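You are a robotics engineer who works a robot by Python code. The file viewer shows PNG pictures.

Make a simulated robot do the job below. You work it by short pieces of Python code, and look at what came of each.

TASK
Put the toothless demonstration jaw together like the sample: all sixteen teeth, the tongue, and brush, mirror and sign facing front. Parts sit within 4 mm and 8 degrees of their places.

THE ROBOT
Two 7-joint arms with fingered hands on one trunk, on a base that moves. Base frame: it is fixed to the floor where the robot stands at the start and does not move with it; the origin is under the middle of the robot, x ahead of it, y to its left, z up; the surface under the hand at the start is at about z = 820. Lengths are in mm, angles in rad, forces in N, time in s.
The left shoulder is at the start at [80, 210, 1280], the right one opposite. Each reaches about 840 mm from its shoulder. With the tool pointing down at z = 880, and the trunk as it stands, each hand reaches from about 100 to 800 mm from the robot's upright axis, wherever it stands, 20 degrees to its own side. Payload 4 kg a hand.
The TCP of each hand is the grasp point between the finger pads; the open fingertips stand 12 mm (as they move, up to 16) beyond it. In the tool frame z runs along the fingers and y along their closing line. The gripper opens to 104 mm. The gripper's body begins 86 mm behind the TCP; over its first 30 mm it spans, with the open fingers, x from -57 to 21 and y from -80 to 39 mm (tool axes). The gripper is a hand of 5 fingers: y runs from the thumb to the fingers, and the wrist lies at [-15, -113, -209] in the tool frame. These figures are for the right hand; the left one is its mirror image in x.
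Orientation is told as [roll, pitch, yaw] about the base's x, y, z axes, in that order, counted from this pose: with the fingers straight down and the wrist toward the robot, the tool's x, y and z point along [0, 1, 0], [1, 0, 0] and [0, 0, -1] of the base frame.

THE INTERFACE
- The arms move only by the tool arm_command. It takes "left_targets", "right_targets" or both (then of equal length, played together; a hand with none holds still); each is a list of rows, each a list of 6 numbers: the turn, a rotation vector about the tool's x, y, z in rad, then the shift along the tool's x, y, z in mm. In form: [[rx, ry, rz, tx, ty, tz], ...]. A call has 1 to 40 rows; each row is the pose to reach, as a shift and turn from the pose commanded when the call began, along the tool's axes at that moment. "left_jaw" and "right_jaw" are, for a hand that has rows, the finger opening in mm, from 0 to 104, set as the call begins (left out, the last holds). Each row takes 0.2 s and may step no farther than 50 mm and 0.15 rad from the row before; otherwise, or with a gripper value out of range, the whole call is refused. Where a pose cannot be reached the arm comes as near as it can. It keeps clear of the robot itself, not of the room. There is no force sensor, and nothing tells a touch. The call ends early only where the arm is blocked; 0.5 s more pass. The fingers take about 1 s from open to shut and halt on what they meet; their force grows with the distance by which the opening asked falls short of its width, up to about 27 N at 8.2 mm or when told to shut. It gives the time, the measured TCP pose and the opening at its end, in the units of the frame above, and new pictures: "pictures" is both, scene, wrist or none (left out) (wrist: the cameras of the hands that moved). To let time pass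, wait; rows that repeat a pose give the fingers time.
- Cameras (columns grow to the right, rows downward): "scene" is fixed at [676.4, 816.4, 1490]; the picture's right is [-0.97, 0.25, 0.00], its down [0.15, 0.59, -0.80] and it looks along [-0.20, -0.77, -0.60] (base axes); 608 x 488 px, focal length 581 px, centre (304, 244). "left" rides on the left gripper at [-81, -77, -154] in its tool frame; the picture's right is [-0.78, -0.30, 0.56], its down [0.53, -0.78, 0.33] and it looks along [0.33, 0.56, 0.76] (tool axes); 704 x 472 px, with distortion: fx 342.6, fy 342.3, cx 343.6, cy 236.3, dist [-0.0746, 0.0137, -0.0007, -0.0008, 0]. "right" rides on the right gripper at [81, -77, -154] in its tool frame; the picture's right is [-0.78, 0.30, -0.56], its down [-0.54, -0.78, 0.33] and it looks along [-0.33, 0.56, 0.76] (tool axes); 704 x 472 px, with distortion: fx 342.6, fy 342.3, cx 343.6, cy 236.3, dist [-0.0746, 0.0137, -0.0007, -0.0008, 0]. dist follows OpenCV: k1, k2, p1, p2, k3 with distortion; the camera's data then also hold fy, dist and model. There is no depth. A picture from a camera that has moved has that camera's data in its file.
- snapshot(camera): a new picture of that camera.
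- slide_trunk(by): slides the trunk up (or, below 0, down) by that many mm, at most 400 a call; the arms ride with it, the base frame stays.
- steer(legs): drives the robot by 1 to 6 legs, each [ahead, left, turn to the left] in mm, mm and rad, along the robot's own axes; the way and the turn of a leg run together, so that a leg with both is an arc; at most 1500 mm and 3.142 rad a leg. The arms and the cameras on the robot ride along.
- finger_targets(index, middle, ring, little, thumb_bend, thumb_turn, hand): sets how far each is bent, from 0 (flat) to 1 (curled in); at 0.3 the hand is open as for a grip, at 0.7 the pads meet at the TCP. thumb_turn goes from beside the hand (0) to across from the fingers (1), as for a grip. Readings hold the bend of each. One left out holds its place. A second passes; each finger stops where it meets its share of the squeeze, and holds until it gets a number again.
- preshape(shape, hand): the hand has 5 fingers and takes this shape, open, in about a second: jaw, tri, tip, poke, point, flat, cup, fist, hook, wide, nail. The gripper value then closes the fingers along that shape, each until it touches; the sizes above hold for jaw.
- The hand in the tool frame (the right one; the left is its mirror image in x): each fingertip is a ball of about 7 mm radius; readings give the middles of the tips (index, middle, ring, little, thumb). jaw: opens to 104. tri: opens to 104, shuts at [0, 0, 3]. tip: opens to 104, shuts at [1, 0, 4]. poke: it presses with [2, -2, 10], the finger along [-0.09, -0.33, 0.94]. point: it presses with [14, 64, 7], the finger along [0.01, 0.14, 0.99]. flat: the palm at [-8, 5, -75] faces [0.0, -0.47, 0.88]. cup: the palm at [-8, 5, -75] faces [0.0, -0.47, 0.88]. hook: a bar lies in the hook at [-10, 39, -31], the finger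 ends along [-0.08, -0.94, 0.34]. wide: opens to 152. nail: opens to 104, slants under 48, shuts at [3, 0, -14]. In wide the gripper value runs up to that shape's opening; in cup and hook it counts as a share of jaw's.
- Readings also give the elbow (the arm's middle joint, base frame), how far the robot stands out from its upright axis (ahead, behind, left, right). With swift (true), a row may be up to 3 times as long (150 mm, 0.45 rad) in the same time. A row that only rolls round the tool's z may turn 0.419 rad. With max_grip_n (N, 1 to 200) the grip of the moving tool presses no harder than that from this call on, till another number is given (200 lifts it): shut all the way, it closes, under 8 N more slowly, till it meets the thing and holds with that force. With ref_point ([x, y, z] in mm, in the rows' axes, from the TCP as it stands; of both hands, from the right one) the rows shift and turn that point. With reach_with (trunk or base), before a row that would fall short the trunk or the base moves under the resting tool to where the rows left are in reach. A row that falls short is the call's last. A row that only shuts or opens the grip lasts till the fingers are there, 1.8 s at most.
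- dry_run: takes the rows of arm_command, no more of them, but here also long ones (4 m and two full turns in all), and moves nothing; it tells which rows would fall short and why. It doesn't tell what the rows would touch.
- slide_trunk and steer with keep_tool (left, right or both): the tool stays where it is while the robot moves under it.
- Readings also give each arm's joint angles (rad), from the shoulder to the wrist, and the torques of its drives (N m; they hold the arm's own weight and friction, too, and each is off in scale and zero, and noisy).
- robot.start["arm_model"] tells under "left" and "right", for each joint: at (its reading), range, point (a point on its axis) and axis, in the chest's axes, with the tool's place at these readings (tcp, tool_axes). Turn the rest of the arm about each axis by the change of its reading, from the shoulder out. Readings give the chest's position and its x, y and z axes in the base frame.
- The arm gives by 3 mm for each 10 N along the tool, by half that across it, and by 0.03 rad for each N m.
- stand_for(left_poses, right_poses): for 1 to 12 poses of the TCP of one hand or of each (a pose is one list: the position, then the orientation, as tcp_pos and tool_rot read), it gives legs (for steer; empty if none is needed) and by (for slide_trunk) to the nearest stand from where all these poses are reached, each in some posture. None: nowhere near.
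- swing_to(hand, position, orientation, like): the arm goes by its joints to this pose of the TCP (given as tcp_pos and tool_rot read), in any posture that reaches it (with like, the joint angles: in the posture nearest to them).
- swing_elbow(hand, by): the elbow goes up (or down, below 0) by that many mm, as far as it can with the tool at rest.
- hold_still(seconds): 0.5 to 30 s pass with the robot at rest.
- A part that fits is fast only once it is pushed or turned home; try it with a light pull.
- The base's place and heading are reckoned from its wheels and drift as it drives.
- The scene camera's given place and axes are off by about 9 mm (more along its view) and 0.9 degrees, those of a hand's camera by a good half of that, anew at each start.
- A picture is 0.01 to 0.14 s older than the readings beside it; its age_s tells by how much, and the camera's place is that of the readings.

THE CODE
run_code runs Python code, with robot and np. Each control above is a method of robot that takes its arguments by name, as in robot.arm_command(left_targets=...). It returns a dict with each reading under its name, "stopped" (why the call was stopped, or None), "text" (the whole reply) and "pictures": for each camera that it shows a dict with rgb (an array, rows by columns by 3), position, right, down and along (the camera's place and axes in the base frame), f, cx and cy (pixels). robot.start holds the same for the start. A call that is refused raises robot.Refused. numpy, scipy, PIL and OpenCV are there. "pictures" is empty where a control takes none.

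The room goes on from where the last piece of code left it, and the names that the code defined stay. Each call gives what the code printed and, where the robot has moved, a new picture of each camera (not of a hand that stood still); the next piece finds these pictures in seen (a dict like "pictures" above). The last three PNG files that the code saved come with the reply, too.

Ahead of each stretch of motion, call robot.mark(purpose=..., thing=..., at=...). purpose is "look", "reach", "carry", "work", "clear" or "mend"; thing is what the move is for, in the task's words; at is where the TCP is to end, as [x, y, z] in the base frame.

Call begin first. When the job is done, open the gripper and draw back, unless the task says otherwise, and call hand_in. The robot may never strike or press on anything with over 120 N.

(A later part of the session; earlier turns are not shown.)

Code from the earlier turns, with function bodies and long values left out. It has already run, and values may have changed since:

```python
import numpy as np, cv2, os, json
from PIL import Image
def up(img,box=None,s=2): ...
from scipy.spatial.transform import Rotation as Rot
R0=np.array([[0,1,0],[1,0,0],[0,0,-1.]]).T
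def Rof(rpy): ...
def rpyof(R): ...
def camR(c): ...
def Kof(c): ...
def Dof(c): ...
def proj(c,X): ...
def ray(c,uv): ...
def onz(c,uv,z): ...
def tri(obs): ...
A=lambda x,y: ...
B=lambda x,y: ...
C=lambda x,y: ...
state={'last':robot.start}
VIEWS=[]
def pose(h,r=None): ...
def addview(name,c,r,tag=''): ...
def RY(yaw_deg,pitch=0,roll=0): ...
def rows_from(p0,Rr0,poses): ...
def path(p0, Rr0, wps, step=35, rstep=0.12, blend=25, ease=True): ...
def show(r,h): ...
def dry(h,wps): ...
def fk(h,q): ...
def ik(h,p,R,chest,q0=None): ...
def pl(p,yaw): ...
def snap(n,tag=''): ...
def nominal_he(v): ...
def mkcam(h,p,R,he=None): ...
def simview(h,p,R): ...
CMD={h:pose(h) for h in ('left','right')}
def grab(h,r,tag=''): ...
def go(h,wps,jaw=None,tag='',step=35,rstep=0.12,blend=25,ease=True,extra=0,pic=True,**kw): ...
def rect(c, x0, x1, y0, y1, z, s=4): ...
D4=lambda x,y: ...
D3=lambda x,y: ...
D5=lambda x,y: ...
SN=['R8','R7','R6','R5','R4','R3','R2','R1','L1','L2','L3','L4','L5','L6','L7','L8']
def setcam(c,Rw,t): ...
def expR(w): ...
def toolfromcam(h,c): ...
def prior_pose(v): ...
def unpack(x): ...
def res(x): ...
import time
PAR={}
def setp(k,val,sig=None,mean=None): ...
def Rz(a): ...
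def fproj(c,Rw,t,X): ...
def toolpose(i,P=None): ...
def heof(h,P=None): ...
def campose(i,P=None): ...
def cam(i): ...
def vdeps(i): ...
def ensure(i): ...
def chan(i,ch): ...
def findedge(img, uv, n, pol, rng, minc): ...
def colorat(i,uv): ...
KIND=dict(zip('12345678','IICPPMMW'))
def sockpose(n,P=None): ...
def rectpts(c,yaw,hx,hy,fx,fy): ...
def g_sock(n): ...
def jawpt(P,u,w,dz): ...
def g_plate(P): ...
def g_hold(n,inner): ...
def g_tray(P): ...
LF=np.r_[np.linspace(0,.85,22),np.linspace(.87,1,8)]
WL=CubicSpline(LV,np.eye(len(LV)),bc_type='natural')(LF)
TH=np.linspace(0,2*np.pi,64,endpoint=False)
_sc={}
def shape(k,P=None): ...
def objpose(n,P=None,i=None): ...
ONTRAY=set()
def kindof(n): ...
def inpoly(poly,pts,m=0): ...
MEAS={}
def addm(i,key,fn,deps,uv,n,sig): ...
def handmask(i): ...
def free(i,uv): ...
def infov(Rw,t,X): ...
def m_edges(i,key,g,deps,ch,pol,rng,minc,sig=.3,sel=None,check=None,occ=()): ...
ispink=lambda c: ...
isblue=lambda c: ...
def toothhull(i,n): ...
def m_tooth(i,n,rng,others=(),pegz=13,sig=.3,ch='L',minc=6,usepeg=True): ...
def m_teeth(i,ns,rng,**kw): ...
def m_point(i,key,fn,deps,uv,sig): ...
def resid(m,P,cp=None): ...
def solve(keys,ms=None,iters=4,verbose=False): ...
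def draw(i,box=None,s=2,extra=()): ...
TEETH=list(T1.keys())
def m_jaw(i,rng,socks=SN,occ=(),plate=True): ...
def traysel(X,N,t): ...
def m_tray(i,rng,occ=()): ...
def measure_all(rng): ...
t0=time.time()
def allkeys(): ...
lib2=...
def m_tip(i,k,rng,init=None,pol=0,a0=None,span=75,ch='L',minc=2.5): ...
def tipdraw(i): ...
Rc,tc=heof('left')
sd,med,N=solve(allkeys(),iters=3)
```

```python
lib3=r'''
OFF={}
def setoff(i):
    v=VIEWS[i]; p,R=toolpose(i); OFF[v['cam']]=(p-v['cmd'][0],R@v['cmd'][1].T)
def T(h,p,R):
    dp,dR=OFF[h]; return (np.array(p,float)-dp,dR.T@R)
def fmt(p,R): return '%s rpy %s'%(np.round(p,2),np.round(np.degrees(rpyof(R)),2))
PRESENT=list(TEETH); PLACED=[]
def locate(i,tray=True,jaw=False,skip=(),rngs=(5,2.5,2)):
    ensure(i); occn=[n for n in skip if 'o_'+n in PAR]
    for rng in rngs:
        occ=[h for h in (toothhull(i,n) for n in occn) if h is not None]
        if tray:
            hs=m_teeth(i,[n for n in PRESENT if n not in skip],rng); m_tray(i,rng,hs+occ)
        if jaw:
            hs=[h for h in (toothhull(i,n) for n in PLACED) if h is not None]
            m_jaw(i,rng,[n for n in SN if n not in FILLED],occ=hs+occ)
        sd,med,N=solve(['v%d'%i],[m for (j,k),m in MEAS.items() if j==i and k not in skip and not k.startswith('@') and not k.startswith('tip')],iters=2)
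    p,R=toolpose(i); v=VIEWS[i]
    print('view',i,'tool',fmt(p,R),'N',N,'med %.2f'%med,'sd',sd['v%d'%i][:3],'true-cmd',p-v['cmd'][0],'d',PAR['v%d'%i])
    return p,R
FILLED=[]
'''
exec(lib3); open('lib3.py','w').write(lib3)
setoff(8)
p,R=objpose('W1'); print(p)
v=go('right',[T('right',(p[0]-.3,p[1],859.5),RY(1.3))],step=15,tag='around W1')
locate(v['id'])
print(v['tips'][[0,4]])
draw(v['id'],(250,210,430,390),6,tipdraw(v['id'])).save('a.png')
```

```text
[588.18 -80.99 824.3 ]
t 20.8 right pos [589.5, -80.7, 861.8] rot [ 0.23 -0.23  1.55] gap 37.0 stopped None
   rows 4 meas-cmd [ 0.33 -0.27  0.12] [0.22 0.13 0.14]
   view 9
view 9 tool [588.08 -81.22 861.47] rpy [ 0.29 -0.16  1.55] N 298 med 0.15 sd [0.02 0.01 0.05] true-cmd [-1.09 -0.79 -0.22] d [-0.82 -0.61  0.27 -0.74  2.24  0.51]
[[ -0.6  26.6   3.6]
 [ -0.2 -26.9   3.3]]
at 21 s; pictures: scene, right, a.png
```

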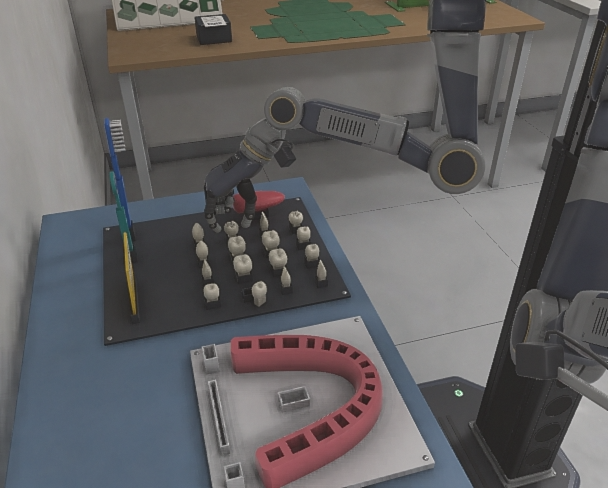

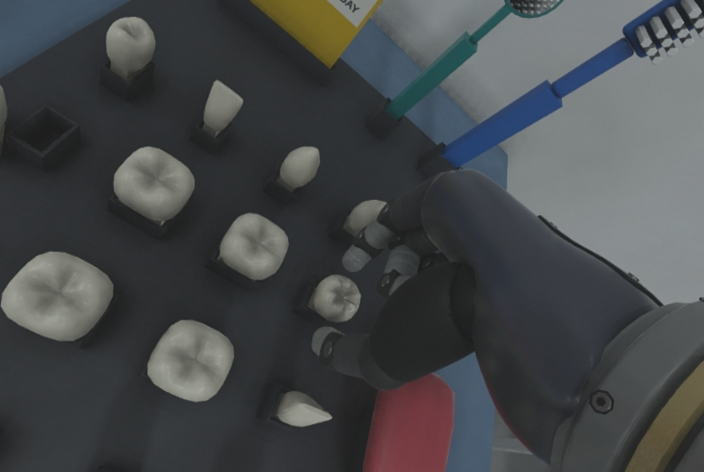

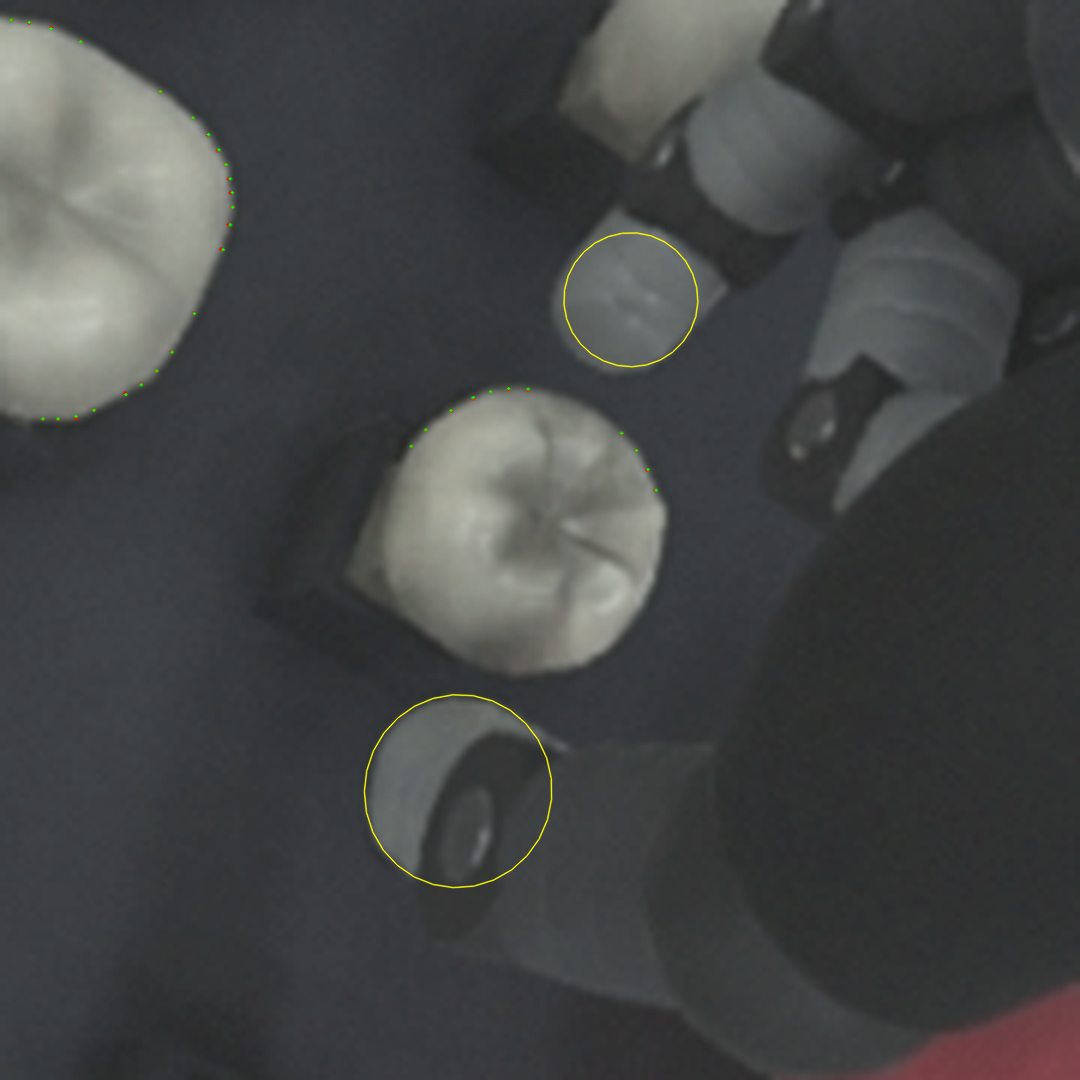

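```python
lib4=r'''
def handmask(i):
    v=VIEWS[i]
    if 'hm2' in v: return v['hm2']
    H,W=v['c']['rgb'].shape[:2]; m=np.zeros((H,W),np.uint8)
    if v['cam']!='scene':
        h=v['cam']; Rc,tc=heof(h); t=v['tips']; q=fproj(v['c'],Rc,tc,t); sg=1 if h=='right' else -1
        M=lambda p:np.array(p,float) if h=='right' else np.array(p,float)*[-1,1]+[688,12]
        body=M([(704,298),(660,300),(545,212),(470,166),(425,170),(415,215),(385,240),(374,290),(372,330),(400,370),(470,365),(490,420),(550,472),(704,472)])
        cv2.fillPoly(m,[body.astype(np.int32)],1)
        I=lambda p:(int(round(p[0])),int(round(p[1])))
        cv2.circle(m,I(q[0]),14,1,-1); mid=M((392,205))*.6+q[0]*.4
        cv2.line(m,I(q[0]),I(mid),1,28); cv2.line(m,I(mid),I(M((430,195))),1,40)
        rt=8.25*342/np.linalg.norm(t[4]-tc)
        cv2.circle(m,I(q[4]),int(rt+3),1,-1); b=M((405,350))+(q[4]-M((326,340)))*.35
        cv2.line(m,I(q[4]+[10*sg,10]),I(b+[0,8]),1,42); cv2.circle(m,I(b),50,1,-1)
        for k in (1,2,3): cv2.line(m,I(M((430,200))),I(q[k]),1,46)
    v['hm2']=m; return m
def shut(h,n,jaw=0,tag='shut'):
    r=robot.arm_command(**{h+'_targets':[[0]*6],h+'_jaw':jaw,'max_grip_n':n}); state['last']=r; show(r,h); print('   tips',r[h+'_fingertips'][0],r[h+'_fingertips'][4])
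    v=grab(h,r,tag); v['cmd']=CMD[h]; print('   view',v['id']); return v
def hold_init(n,i,name=None):
    # tooth n as it stands, expressed in the hand of view i
    p,R=objpose(n); pt,Rt=toolpose(i); M=Rt@R0.T; pl_=M.T@(p-pt); Rl=M.T@R
    yaw=np.arctan2(Rl[1,0]-Rl[0,1],Rl[0,0]+Rl[1,1]); w=Rot.from_matrix(Rl@Rz(-yaw)).as_rotvec()
    setp('o_@'+(name or n),np.r_[pl_,yaw,w[:2]],[1.5,1.5,.6,.05,.06,.06]); return '@'+(name or n)
def hold_fit(n,views,rngs=(4,2.5,2),pegz=0,**kw):
    for rng in rngs:
        for i in views: m_tooth(i,n,rng,pegz=pegz,**kw)
        sd,med,N=solve(['o_'+n],[MEAS[(i,n)] for i in views if (i,n) in MEAS],iters=2)
    q=PAR['o_'+n]; print(n,'foot',q[:3],'yaw,tiltx,tilty',np.degrees(q[3:]),'sd',sd['o_'+n][:3],np.degrees(sd['o_'+n][3:]),'N',N,'med %.2f'%med)
def pegdraw(n,i,col=(255,255,0)):
    V,G=shape(kindof(n)); p,R=objpose(n,i=i); W=G@R.T+p
    return [(W[[0,1,2,3,0]],col)]+[(W[[k,k+4]],col) for k in range(4)]
def zoom(i,extra=(),s=7,w=75):
    cx=335 if VIEWS[i]['cam']=='right' else 355
    return draw(i,(cx-w,305-w,cx+w,305+w),s,extra)
'''
exec(lib4); open('lib4.py','w').write(lib4)
setoff(9)
v=go('right',[T('right',(588.1,-81.0,859.0),RY(1.3))],step=15,tag='around W1',pic=False)
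v=shut('right',12)
locate(v['id'],skip=['W1'])
H=hold_init('W1',v['id']); print(PAR['o_'+H]); hold_fit(H,[v['id']],pegz=13)
zoom(v['id'],tipdraw(v['id'])+pegdraw(H,v['id'])).save('a.png')
```

```text
t 23.4 right pos [588.0, -80.6, 859.6] rot [-0.11  0.11  1.03] gap 37.0 stopped None
   rows 1 meas-cmd [-1.19 -0.39  0.38] [ 0.15  0.31 -0.13]
t 24.9 right pos [588.0, -80.8, 859.6] rot [-0.11  0.11  1.03] gap 22.6 stopped None
   tips [-0.1, 16.7, 3.6] [-0.1, -19.7, 3.1]
   view 10
view 10 tool [587.83 -80.82 859.28] rpy [-0.25  0.06  1.07] N 277 med 0.16 sd [0.02 0.01 0.05] true-cmd [-1.36 -0.62  0.06] d [-0.48 -0.3  -0.11 -2.16 -0.15  0.54]
[  0.38  -0.02 -34.97   0.01   0.    -0.  ]
@W1 foot [  0.31  -0.28 -34.91] yaw,tiltx,tilty [ 0.35  1.24 -0.5 ] sd [1.06 1.06 0.48] [2.67 2.18 2.16] N 15 med 0.06
at 25 s; pictures: scene, right, a.png
```

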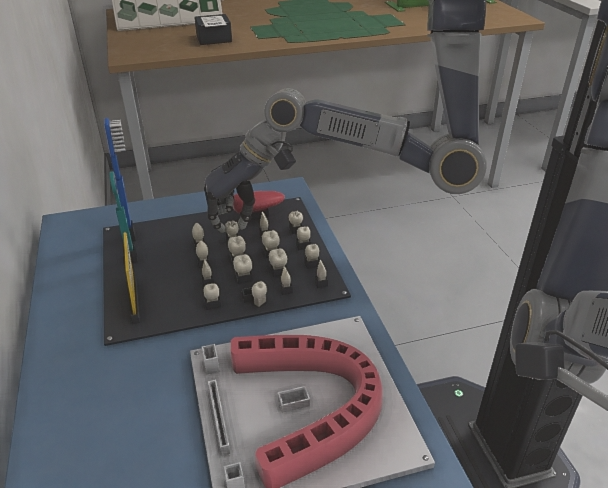

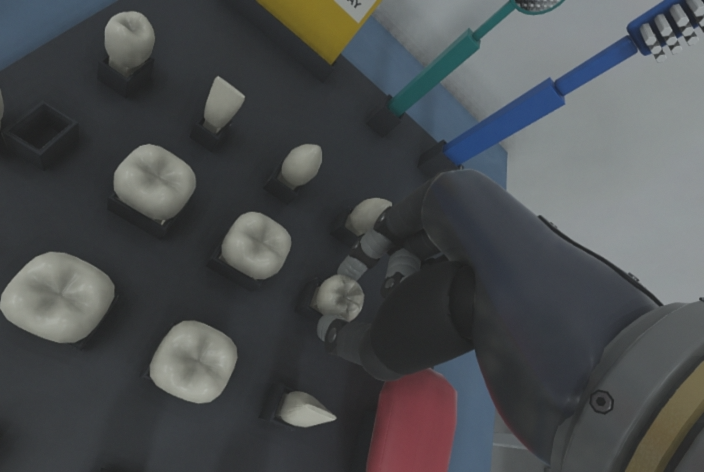

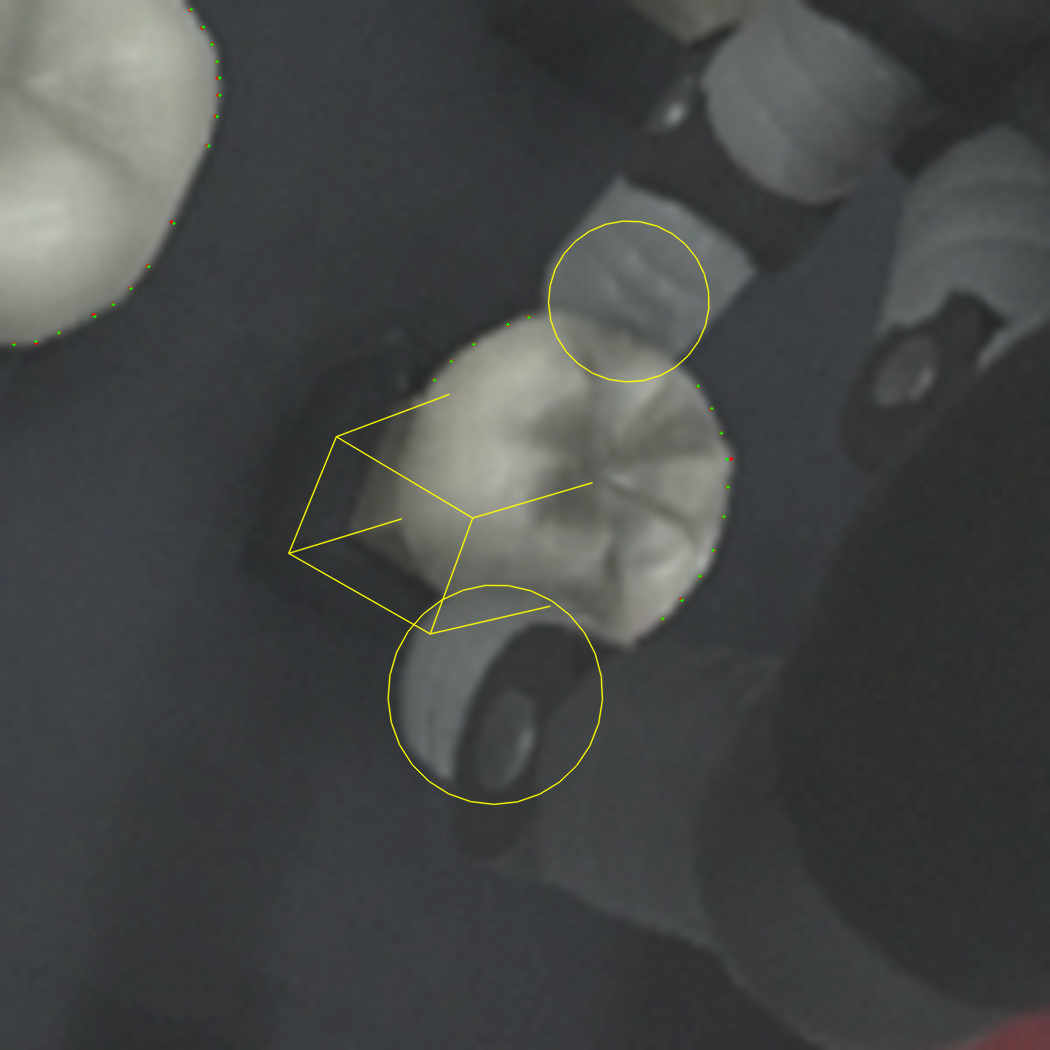

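```python
robot.mark(purpose="carry",thing="wisdom tooth",at=[615,226,881])
PRESENT.remove('W1')
p0,Rr=CMD['right']
v=go('right',[(p0+[0,0,68],Rr)],step=22,tag='lift W1')
locate(v['id'],skip=[H])
hold_fit(H,[v['id']],minc=3)
print(v['tips'][[0,4]])
zoom(v['id'],tipdraw(v['id'])+pegdraw(H,v['id'])).save('a.png')
for n in SN: c,y=sockpose(n); print(n,c,np.degrees(y).round(1))
```

```text
t 26.7 right pos [587.4, -80.9, 927.0] rot [-0.11  0.    1.03] gap 24.2 stopped None
   rows 6 meas-cmd [-1.79 -0.69 -0.22] [ 0.16  0.2  -0.13]
   view 11
view 11 tool [588.14 -81.05 927.42] rpy [-0.25 -0.05  1.08] N 297 med 0.11 sd [0.04 0.04 0.07] true-cmd [-1.06 -0.85  0.2 ] d [ 0.1  -0.28 -0.26 -1.21 -0.78  1.43]
@W1 foot [  2.08  -1.12 -34.6 ] yaw,tiltx,tilty [ 0.49 -1.23 -3.98] sd [0.2  0.2  0.47] [0.86 0.28 0.33] N 33 med 0.07
[[  1.1  18.8   3.2]
 [ -0.1 -19.7   3.1]]
R8 [615.25 226.25 865.57] 80.2
R7 [584.44 231.87 865.57] 79.2
R6 [551.07 239.17 865.57] 75.8
R5 [523.55 247.42 865.57] 70.1
R4 [502.32 256.7  865.57] 61.6
R3 [483.4  269.52 865.57] 49.4
R2 [469.43 285.66 865.57] 32.1
R1 [461.83 304.31 865.57] 11.7
L1 [461.39 324.41 865.57] -9.1
L2 [468.15 343.37 865.57] -29.6
L3 [481.39 360.12 865.57] -46.8
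L4 [499.73 373.75 865.57] -59.1
L5 [520.54 383.96 865.57] -67.6
L6 [547.66 393.42 865.57] -73.2
L7 [580.68 402.18 865.57] -76.7
L8 [611.21 409.16 865.57] -77.7
at 27 s; pictures: scene, right, a.png
```

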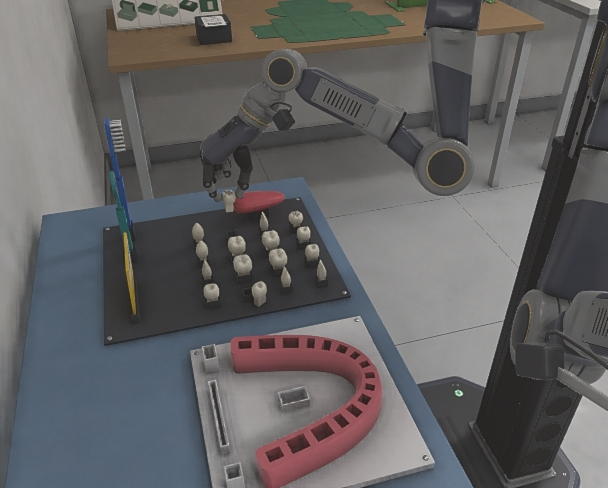

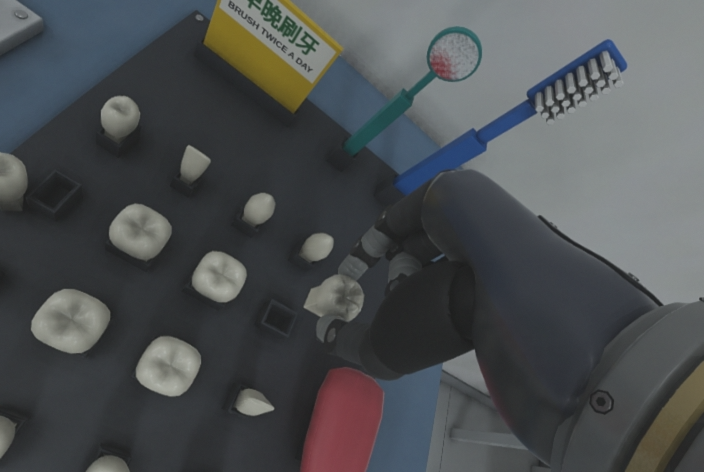

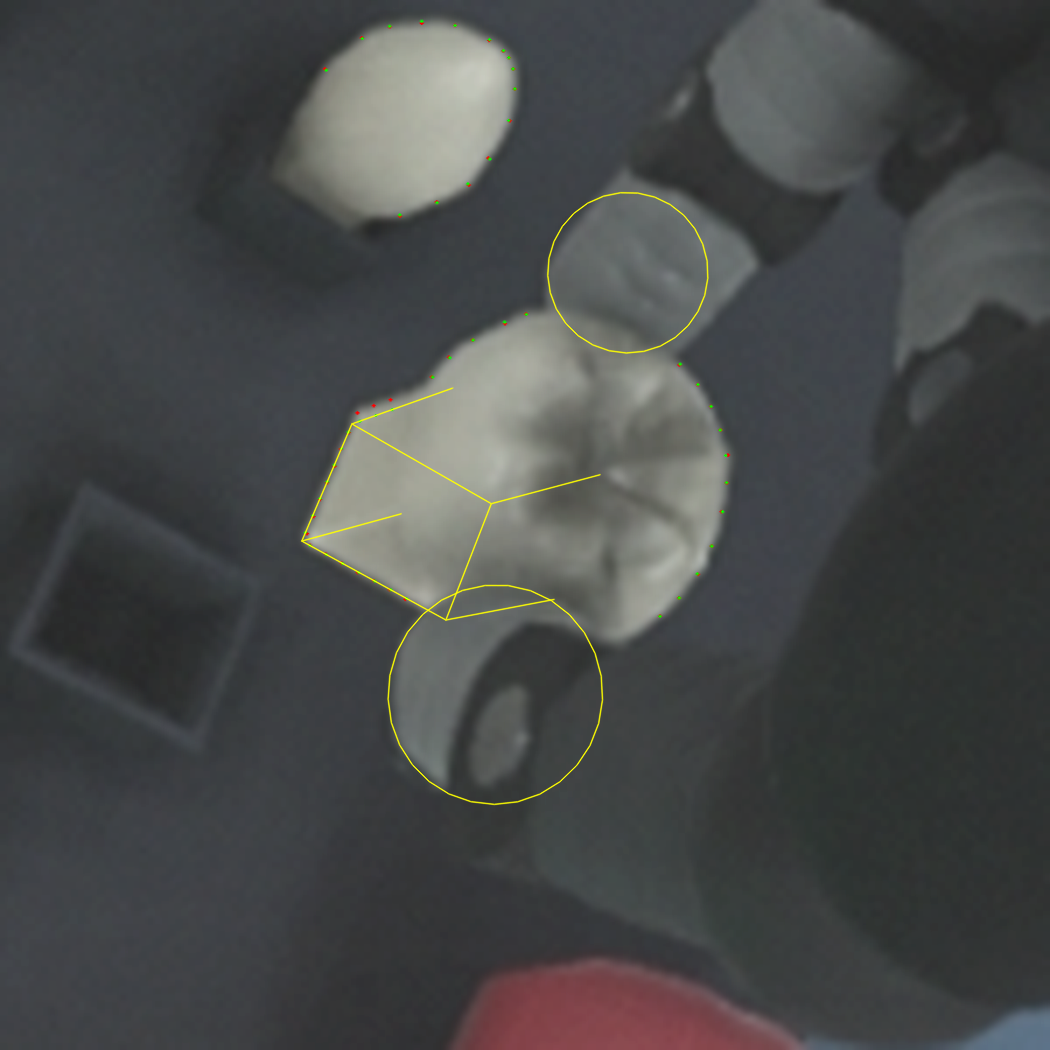

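```python
lib5=r'''
def sceneview(link=None,tag=''):
    c=robot.snapshot(camera='scene')['pictures']['scene']; v=addview('scene',c,None,tag); v['link']=link; return v['id']
def objpose(n,P=None,i=None):
    P=P or PAR; q=P['o_'+n]; R=expR([q[4],q[5],0])@Rz(q[3]); p=q[:3].copy()
    if n.startswith('@'):
        if VIEWS[i]['cam']=='scene': i=VIEWS[i]['link']
        pt,Rt=toolpose(i,P); M=Rt@R0.T; return pt+M@p,M@R
    if n in ONTRAY: p[2]+=P['tray'][2]
    return p,R
def shape(k,P=None):
    P=P or PAR; q=P['sh_'+k]; j='ICPMW'.index(k); pb,pa=P['ssize'][2*j:2*j+2]-P['pegh'][1]; key=(k,q.tobytes(),P['pegh'].tobytes(),pb,pa)
    if key in _sc: return _sc[key]
    if len(_sc)>400: _sc.clear()
    H,e=q[:2]; b=WL@q[4:12]; a=WL@q[12:20]; h0=P['pegh'][0]; z=h0+(H-h0)*LF
    c,s=np.cos(TH),np.sin(TH); r=(np.abs(c)**e+np.abs(s)**e)**(-1/e)
    V=np.stack([b[:,None]*r*c,a[:,None]*r*s,z[:,None]+0*c],-1).reshape(-1,3)
    G=np.array([[sx*pb,sy*pa,zz] for zz in (0,h0) for sx,sy in ((1,1),(-1,1),(-1,-1),(1,-1))])
    _sc[key]=(V,G); return V,G
def scenemask(i):
    v=VIEWS[i]; H,W=v['c']['rgb'].shape[:2]; m=np.zeros((H,W),np.uint8); j=v['link']; p,R=toolpose(j); Rw,t=campose(i); tp=VIEWS[j]['tips']
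    for k,d in ((0,[0,14,-28]),(4,[0,-14,-28])):
        q=fproj(v['c'],Rw,t,np.array([tp[k],tp[k]+d])@R.T+p); w=int(2*(8.3*580/np.linalg.norm(p-t)+1.2))
        cv2.line(m,tuple(np.round(q[0]).astype(int).tolist()),tuple(np.round(q[1]).astype(int).tolist()),1,w)
    v['hm2']=m
def szoom(i,X,extra=(),w=35,s=14):
    Rw,t=campose(i); q=fproj(VIEWS[i]['c'],Rw,t,np.array([X],float))[0].astype(int); return draw(i,(q[0]-w,q[1]-w,q[0]+w,q[1]+w),s,extra)
def side(a,b):
    a,b=np.array(a),np.array(b); H=max(len(a),len(b)); pad=lambda x:np.pad(x,((0,H-len(x)),(0,0),(0,0))); return Image.fromarray(np.hstack([pad(a),pad(b)]))
'''
exec(lib5); open('lib5.py','w').write(lib5)
print(PAR['ssize'],PAR['pegh'])
setp('pegh',[PAR['pegh'][0],.8],[2,.6])
si=sceneview(11); scenemask(si)
for rng in (2.5,2,1.5):
    m_tooth(11,H,rng,pegz=0,minc=3); m_tooth(si,H,rng,pegz=0,minc=3)
    for i in (0,1,2,3,7,8,9,10,11):
        if i in (0,1,2,3,7,8): m_tooth(i,'Pl',rng,pegz=0,minc=2.5)
    sd,med,N=solve(['o_'+H,'pegh','o_Pl'],iters=2)
    q=PAR['o_'+H]; print(q[:3],np.degrees(q[3:]),PAR['pegh'],sd['pegh'])
side(zoom(11,pegdraw(H,11),5),szoom(si,toolpose(11)[0]-[0,0,15],pegdraw(H,si),30,12)).save('a.png')
side(szoom(0,objpose('Pl')[0]+[0,0,20],pegdraw('Pl',0),25,14),szoom(7,objpose('Pl')[0]+[0,0,20],pegdraw('Pl',7),35,10)).save('b.png')
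```

```text
[ 6.53  5.04  7.09  7.04  9.5   5.99  9.95 11.96  7.45  9.46] [19.63]
[  2.16  -1.03 -33.91] [ 0.37 -1.53 -5.07] [19.58  1.17] [0.05 0.03]
[  1.95  -0.96 -33.83] [ 0.54 -1.49 -4.8 ] [19.58  1.29] [0.05 0.04]
[  1.82  -0.87 -33.82] [ 0.59 -1.33 -4.56] [19.58  1.4 ] [0.05 0.04]
at 29 s; pictures: a.png, b.png
```

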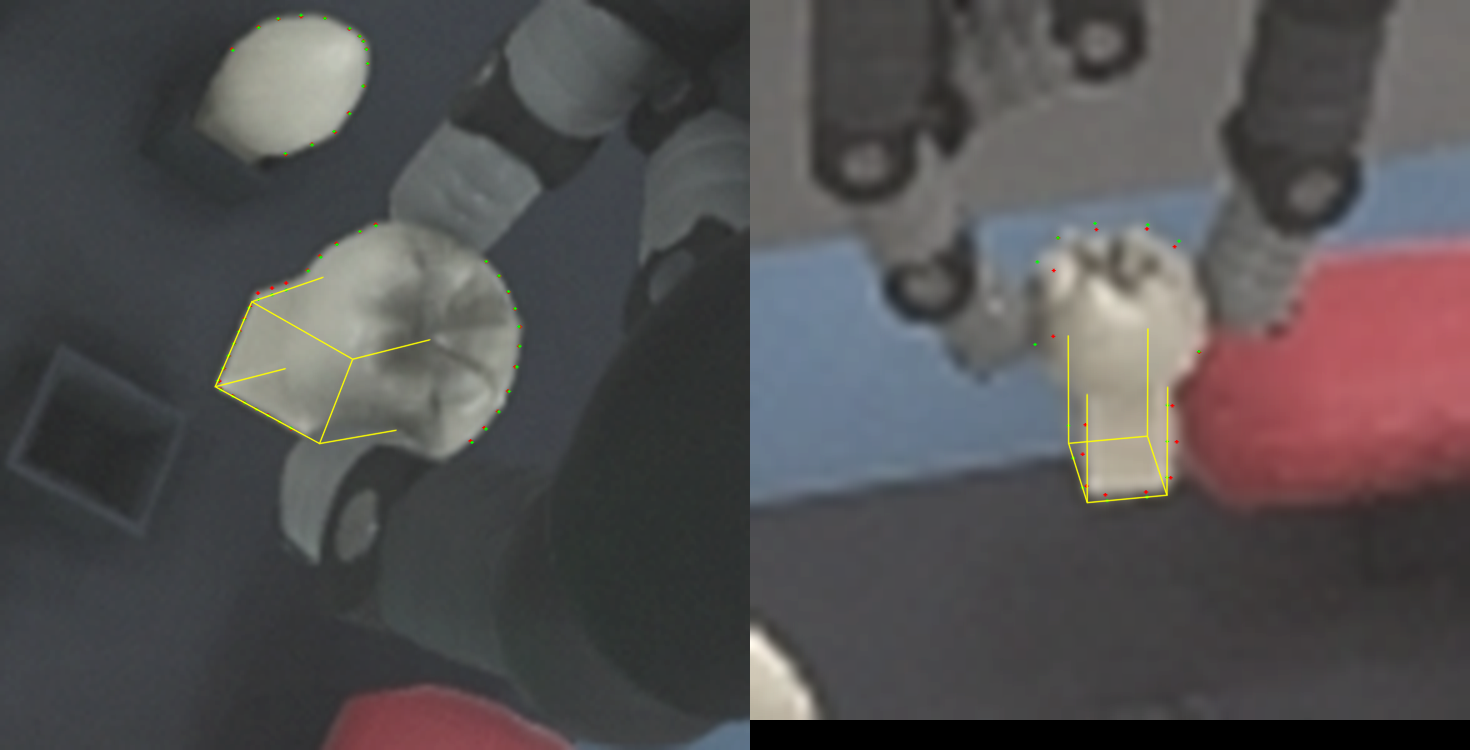

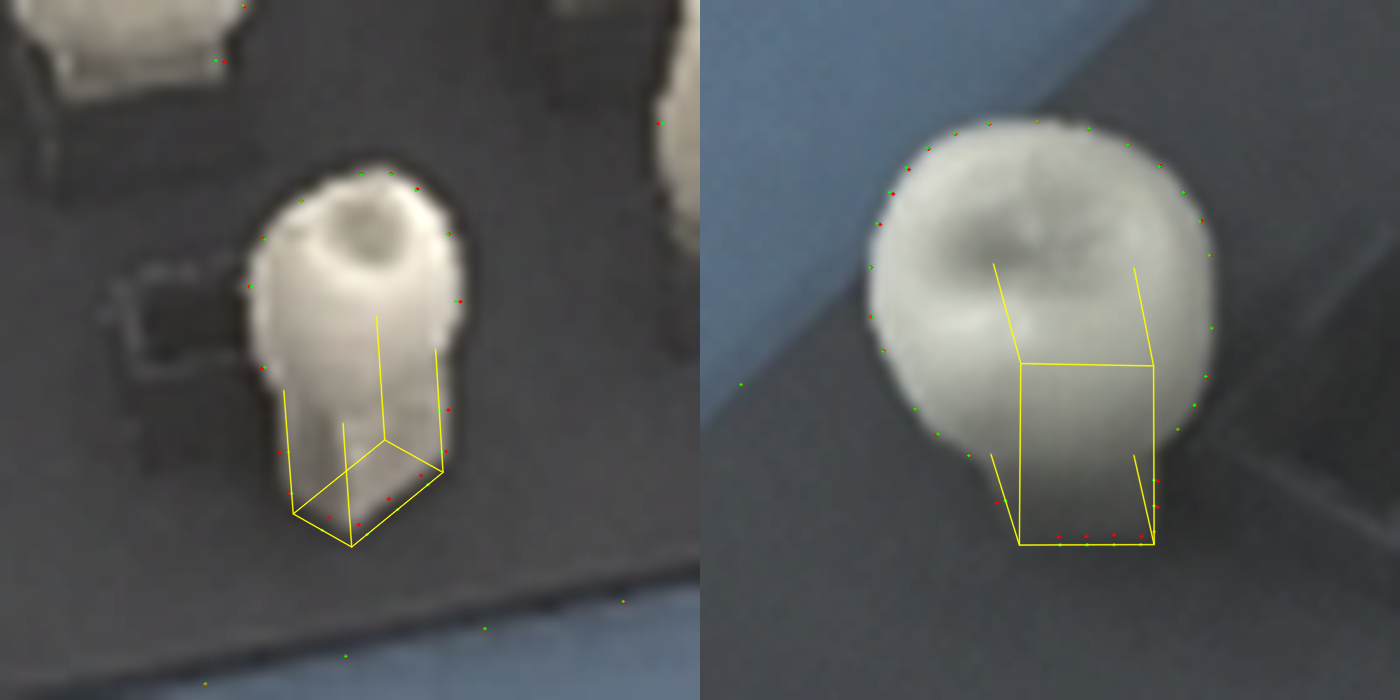

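```python
lib5=lib5.replace("for zz in (0,h0)","for zz in (P['pegh'][2],h0)")
exec(lib5); open('lib5.py','w').write(lib5); _sc.clear()
setp('pegh',[19.6,.6,2],[2,.6,2])
for i in (si,): VIEWS[i].pop('hm2',None); scenemask(i)
MEAS.pop((si,H),None)
for rng in (2.5,2,1.5):
    m_tooth(11,H,rng,pegz=0,minc=3)
    for i in (0,1,2,3,7,8): m_tooth(i,'Pl',rng,pegz=0,minc=2.5)
    sd,med,N=solve(['o_'+H,'pegh','o_Pl'],iters=2)
    q=PAR['o_'+H]; print(q[:3],np.degrees(q[3:]),PAR['pegh'],sd['pegh'])
side(zoom(11,pegdraw(H,11),5),szoom(si,toolpose(11)[0]-[0,0,15],pegdraw(H,si),30,12)).save('a.png')
side(szoom(0,objpose('Pl')[0]+[0,0,20],pegdraw('Pl',0),25,14),szoom(7,objpose('Pl')[0]+[0,0,20],pegdraw('Pl',7),35,10)).save('b.png')
side(up(VIEWS[si]['c']['rgb'],(205,175,255,225),14),up(VIEWS[8]['c']['rgb'],(0,110,70,180),10)).save('c.png')
```

```text
[  1.28  -0.07 -34.89] [ 0.73  1.43 -2.22] [19.6   0.97  3.69] [0.05 0.03 0.16]
[  1.27  -0.03 -34.88] [ 0.75  1.51 -2.22] [19.6   0.96  3.72] [0.05 0.03 0.16]
[  1.27  -0.03 -34.88] [ 0.75  1.51 -2.22] [19.6   0.96  3.72] [0.05 0.03 0.16]
at 29 s; pictures: a.png, b.png, c.png
```

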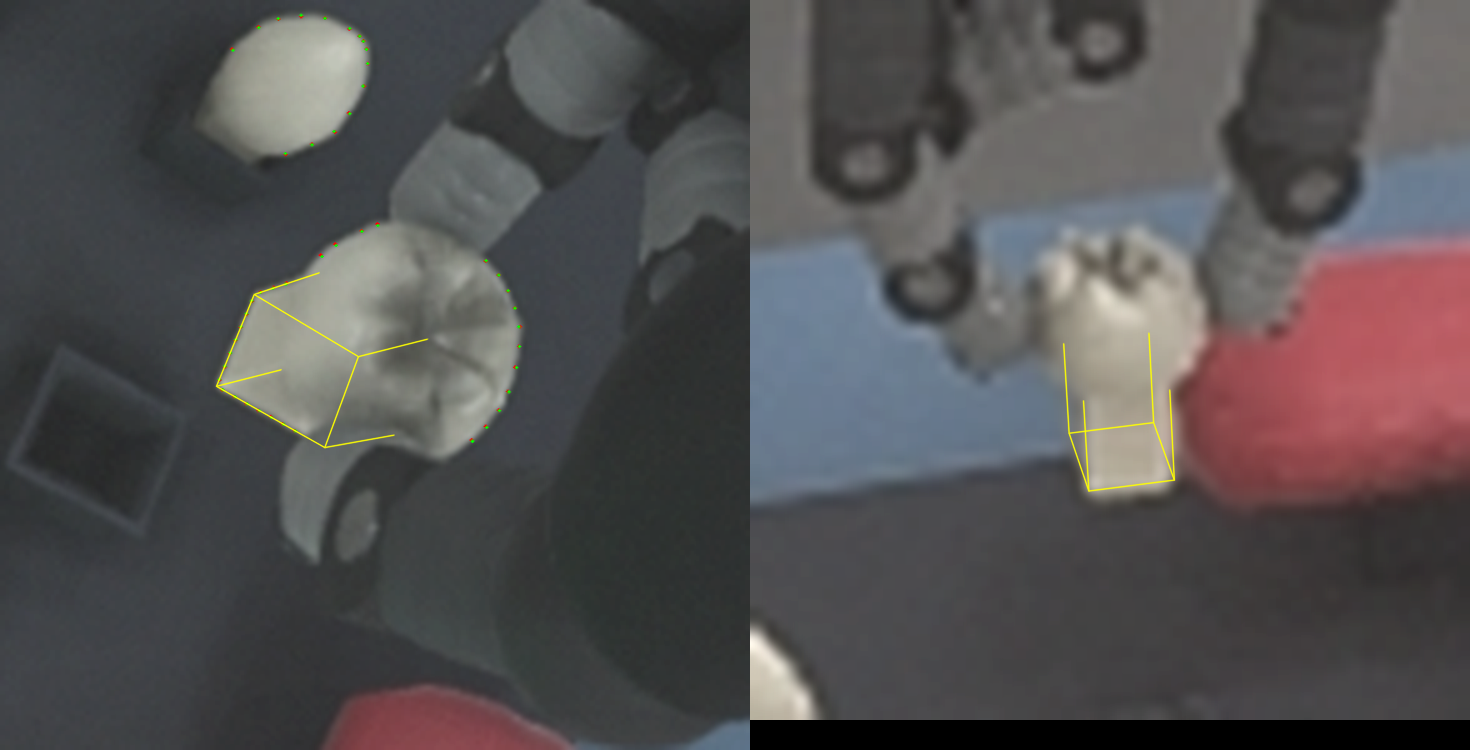

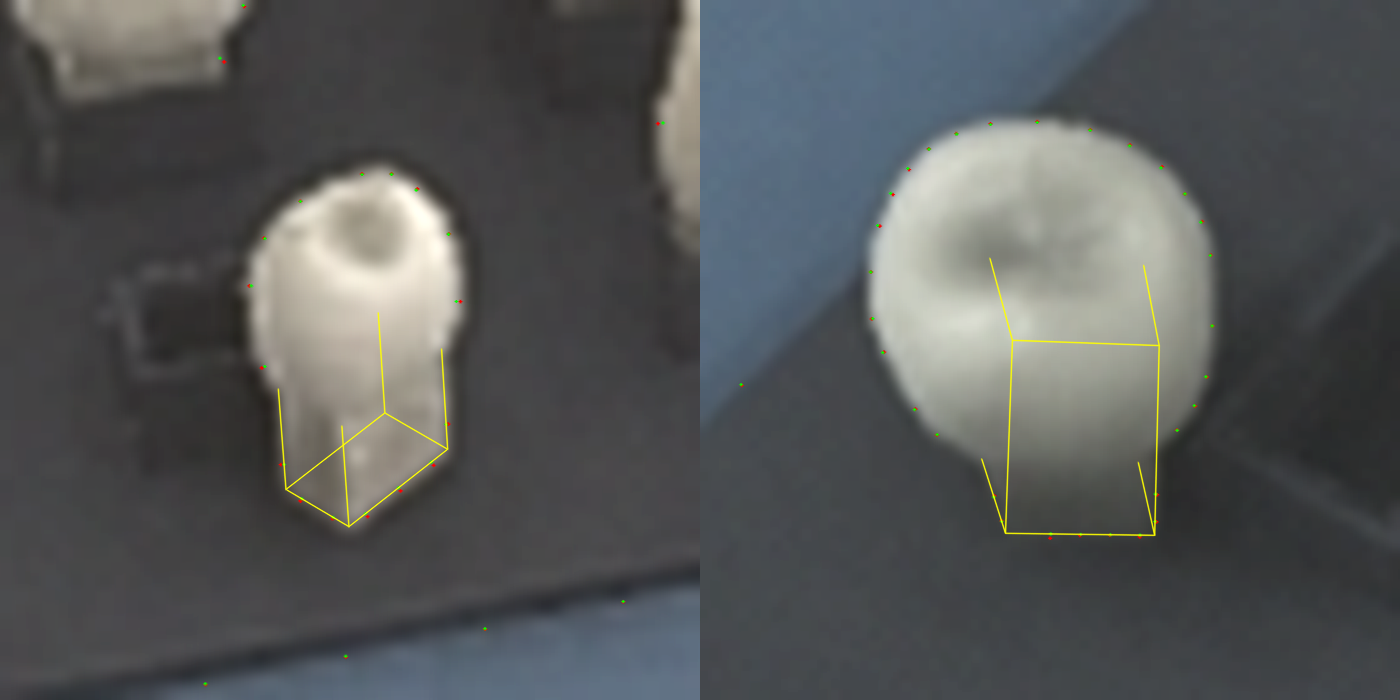

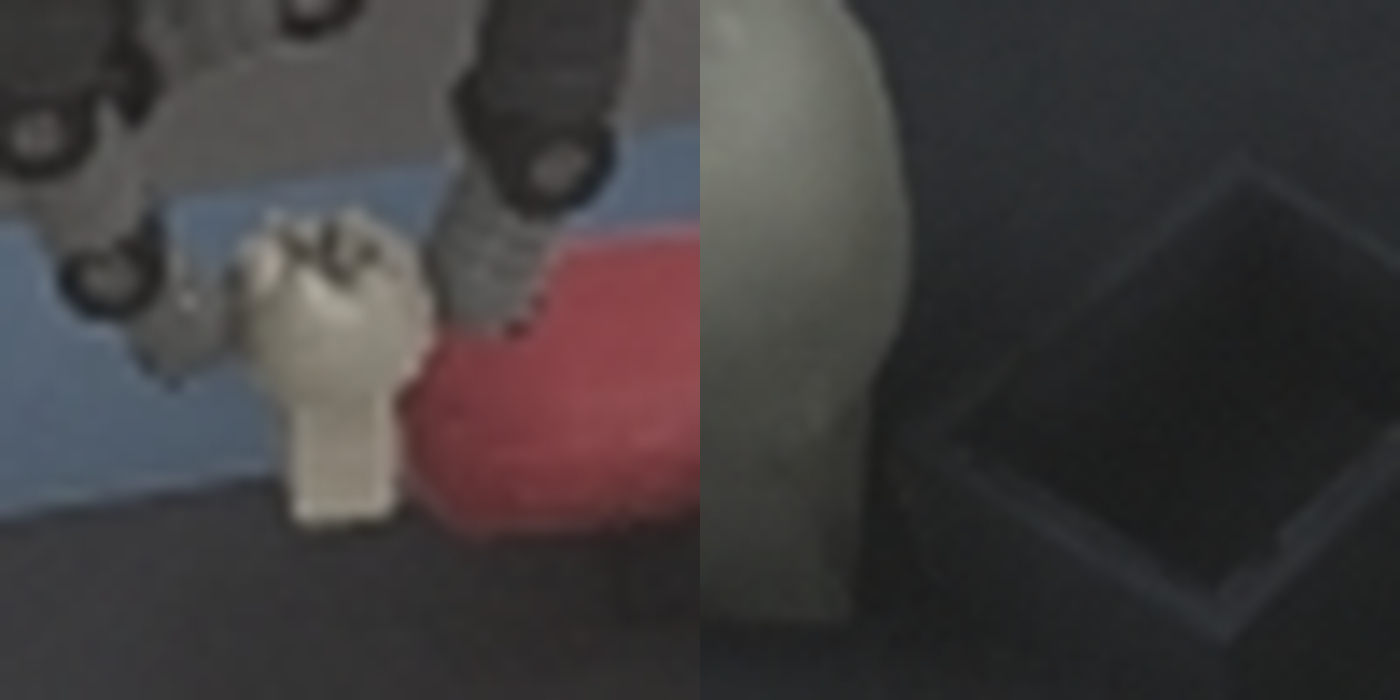

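```python
lib6=r'''
def toolfor(H,p,yaw,tiltk=1.):
    q=PAR['o_'+H]; Rl=expR([q[4]*tiltk,q[5]*tiltk,0])@Rz(q[3]); M=Rz(yaw)@Rl.T
    Rf=expR([q[4],q[5],0])@Rz(q[3]); ref=np.array([0,0,4.])
    return np.array(p)+ref-M@(q[:3]+Rf@ref),M@R0
def relsock(H,i,n):
    p,R=objpose(H,i=i); c,y=sockpose(n) if isinstance(n,str) else n; Z=Rz(y).T
    d=Z@(p+R@[0,0,4.]-c)-[0,0,4]; w=np.degrees(Rot.from_matrix(Z@R).as_rotvec())
    print('  peg foot vs socket (across, along, up)',d,'tilt/yaw',w); return d,w
def sockdraw(n,col=(0,255,255)):
    c,y=sockpose(n); k='ICPMW'.index(KIND[n[1]]); hb,ha=PAR['ssize'][2*k:2*k+2]
    return [(np.array([[hb,ha,0],[-hb,ha,0],[-hb,-ha,0],[hb,-ha,0],[hb,ha,0]])@Rz(y).T+c,col)]
'''
exec(lib6); open('lib6.py','w').write(lib6)
setoff(11)
c,y=sockpose('R8'); pt,Rt=toolfor(H,c+[0,0,7],y); print(fmt(pt,Rt))
wps=[T('right',pt+[0,-10,22],Rt),T('right',pt,Rt)]
print(dry('right',wps))
v=go('right',wps,tag='hover R8',blend=15)
locate(v['id'],tray=True,jaw=True,skip=[H]); relsock(H,v['id'],'R8')
draw(v['id'],None,2,pegdraw(H,v['id'])+sockdraw('R8')).save('a.png')
zoom(v['id'],pegdraw(H,v['id'])+sockdraw('R8')).save('b.png')
```

```text
[614.34 226.51 907.46] rpy [-1.51  2.22 79.46]
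every row is in reach
right fingertips at the last pose, as now bent (base frame): [[618.0, 245.0, 903.0], [622.0, 225.0, 966.0], [638.0, 222.0, 973.0], [649.0, 218.0, 979.0], [612.0, 209.0, 905.0]]
t 34.2 right pos [613.2, 228.0, 907.5] rot [-1.32  2.29 79.47] gap 22.5 stopped None
   rows 15 meas-cmd [-2.19  0.64  0.24] [-0.01  0.35 -0.08]
   view 13
view 13 tool [612.86 227.36 907.4 ] rpy [-1.29  2.13 79.52] N 312 med 0.12 sd [0.04 0.04 0.07] true-cmd [-2.53  0.    0.14] d [-0.29 -1.12 -0.12  2.4   0.18  0.83]
  peg foot vs socket (across, along, up) [0.64 1.71 6.94] tilt/yaw [ 0.22 -0.09  0.05]
at 34 s; pictures: scene, right, a.png, b.png
```

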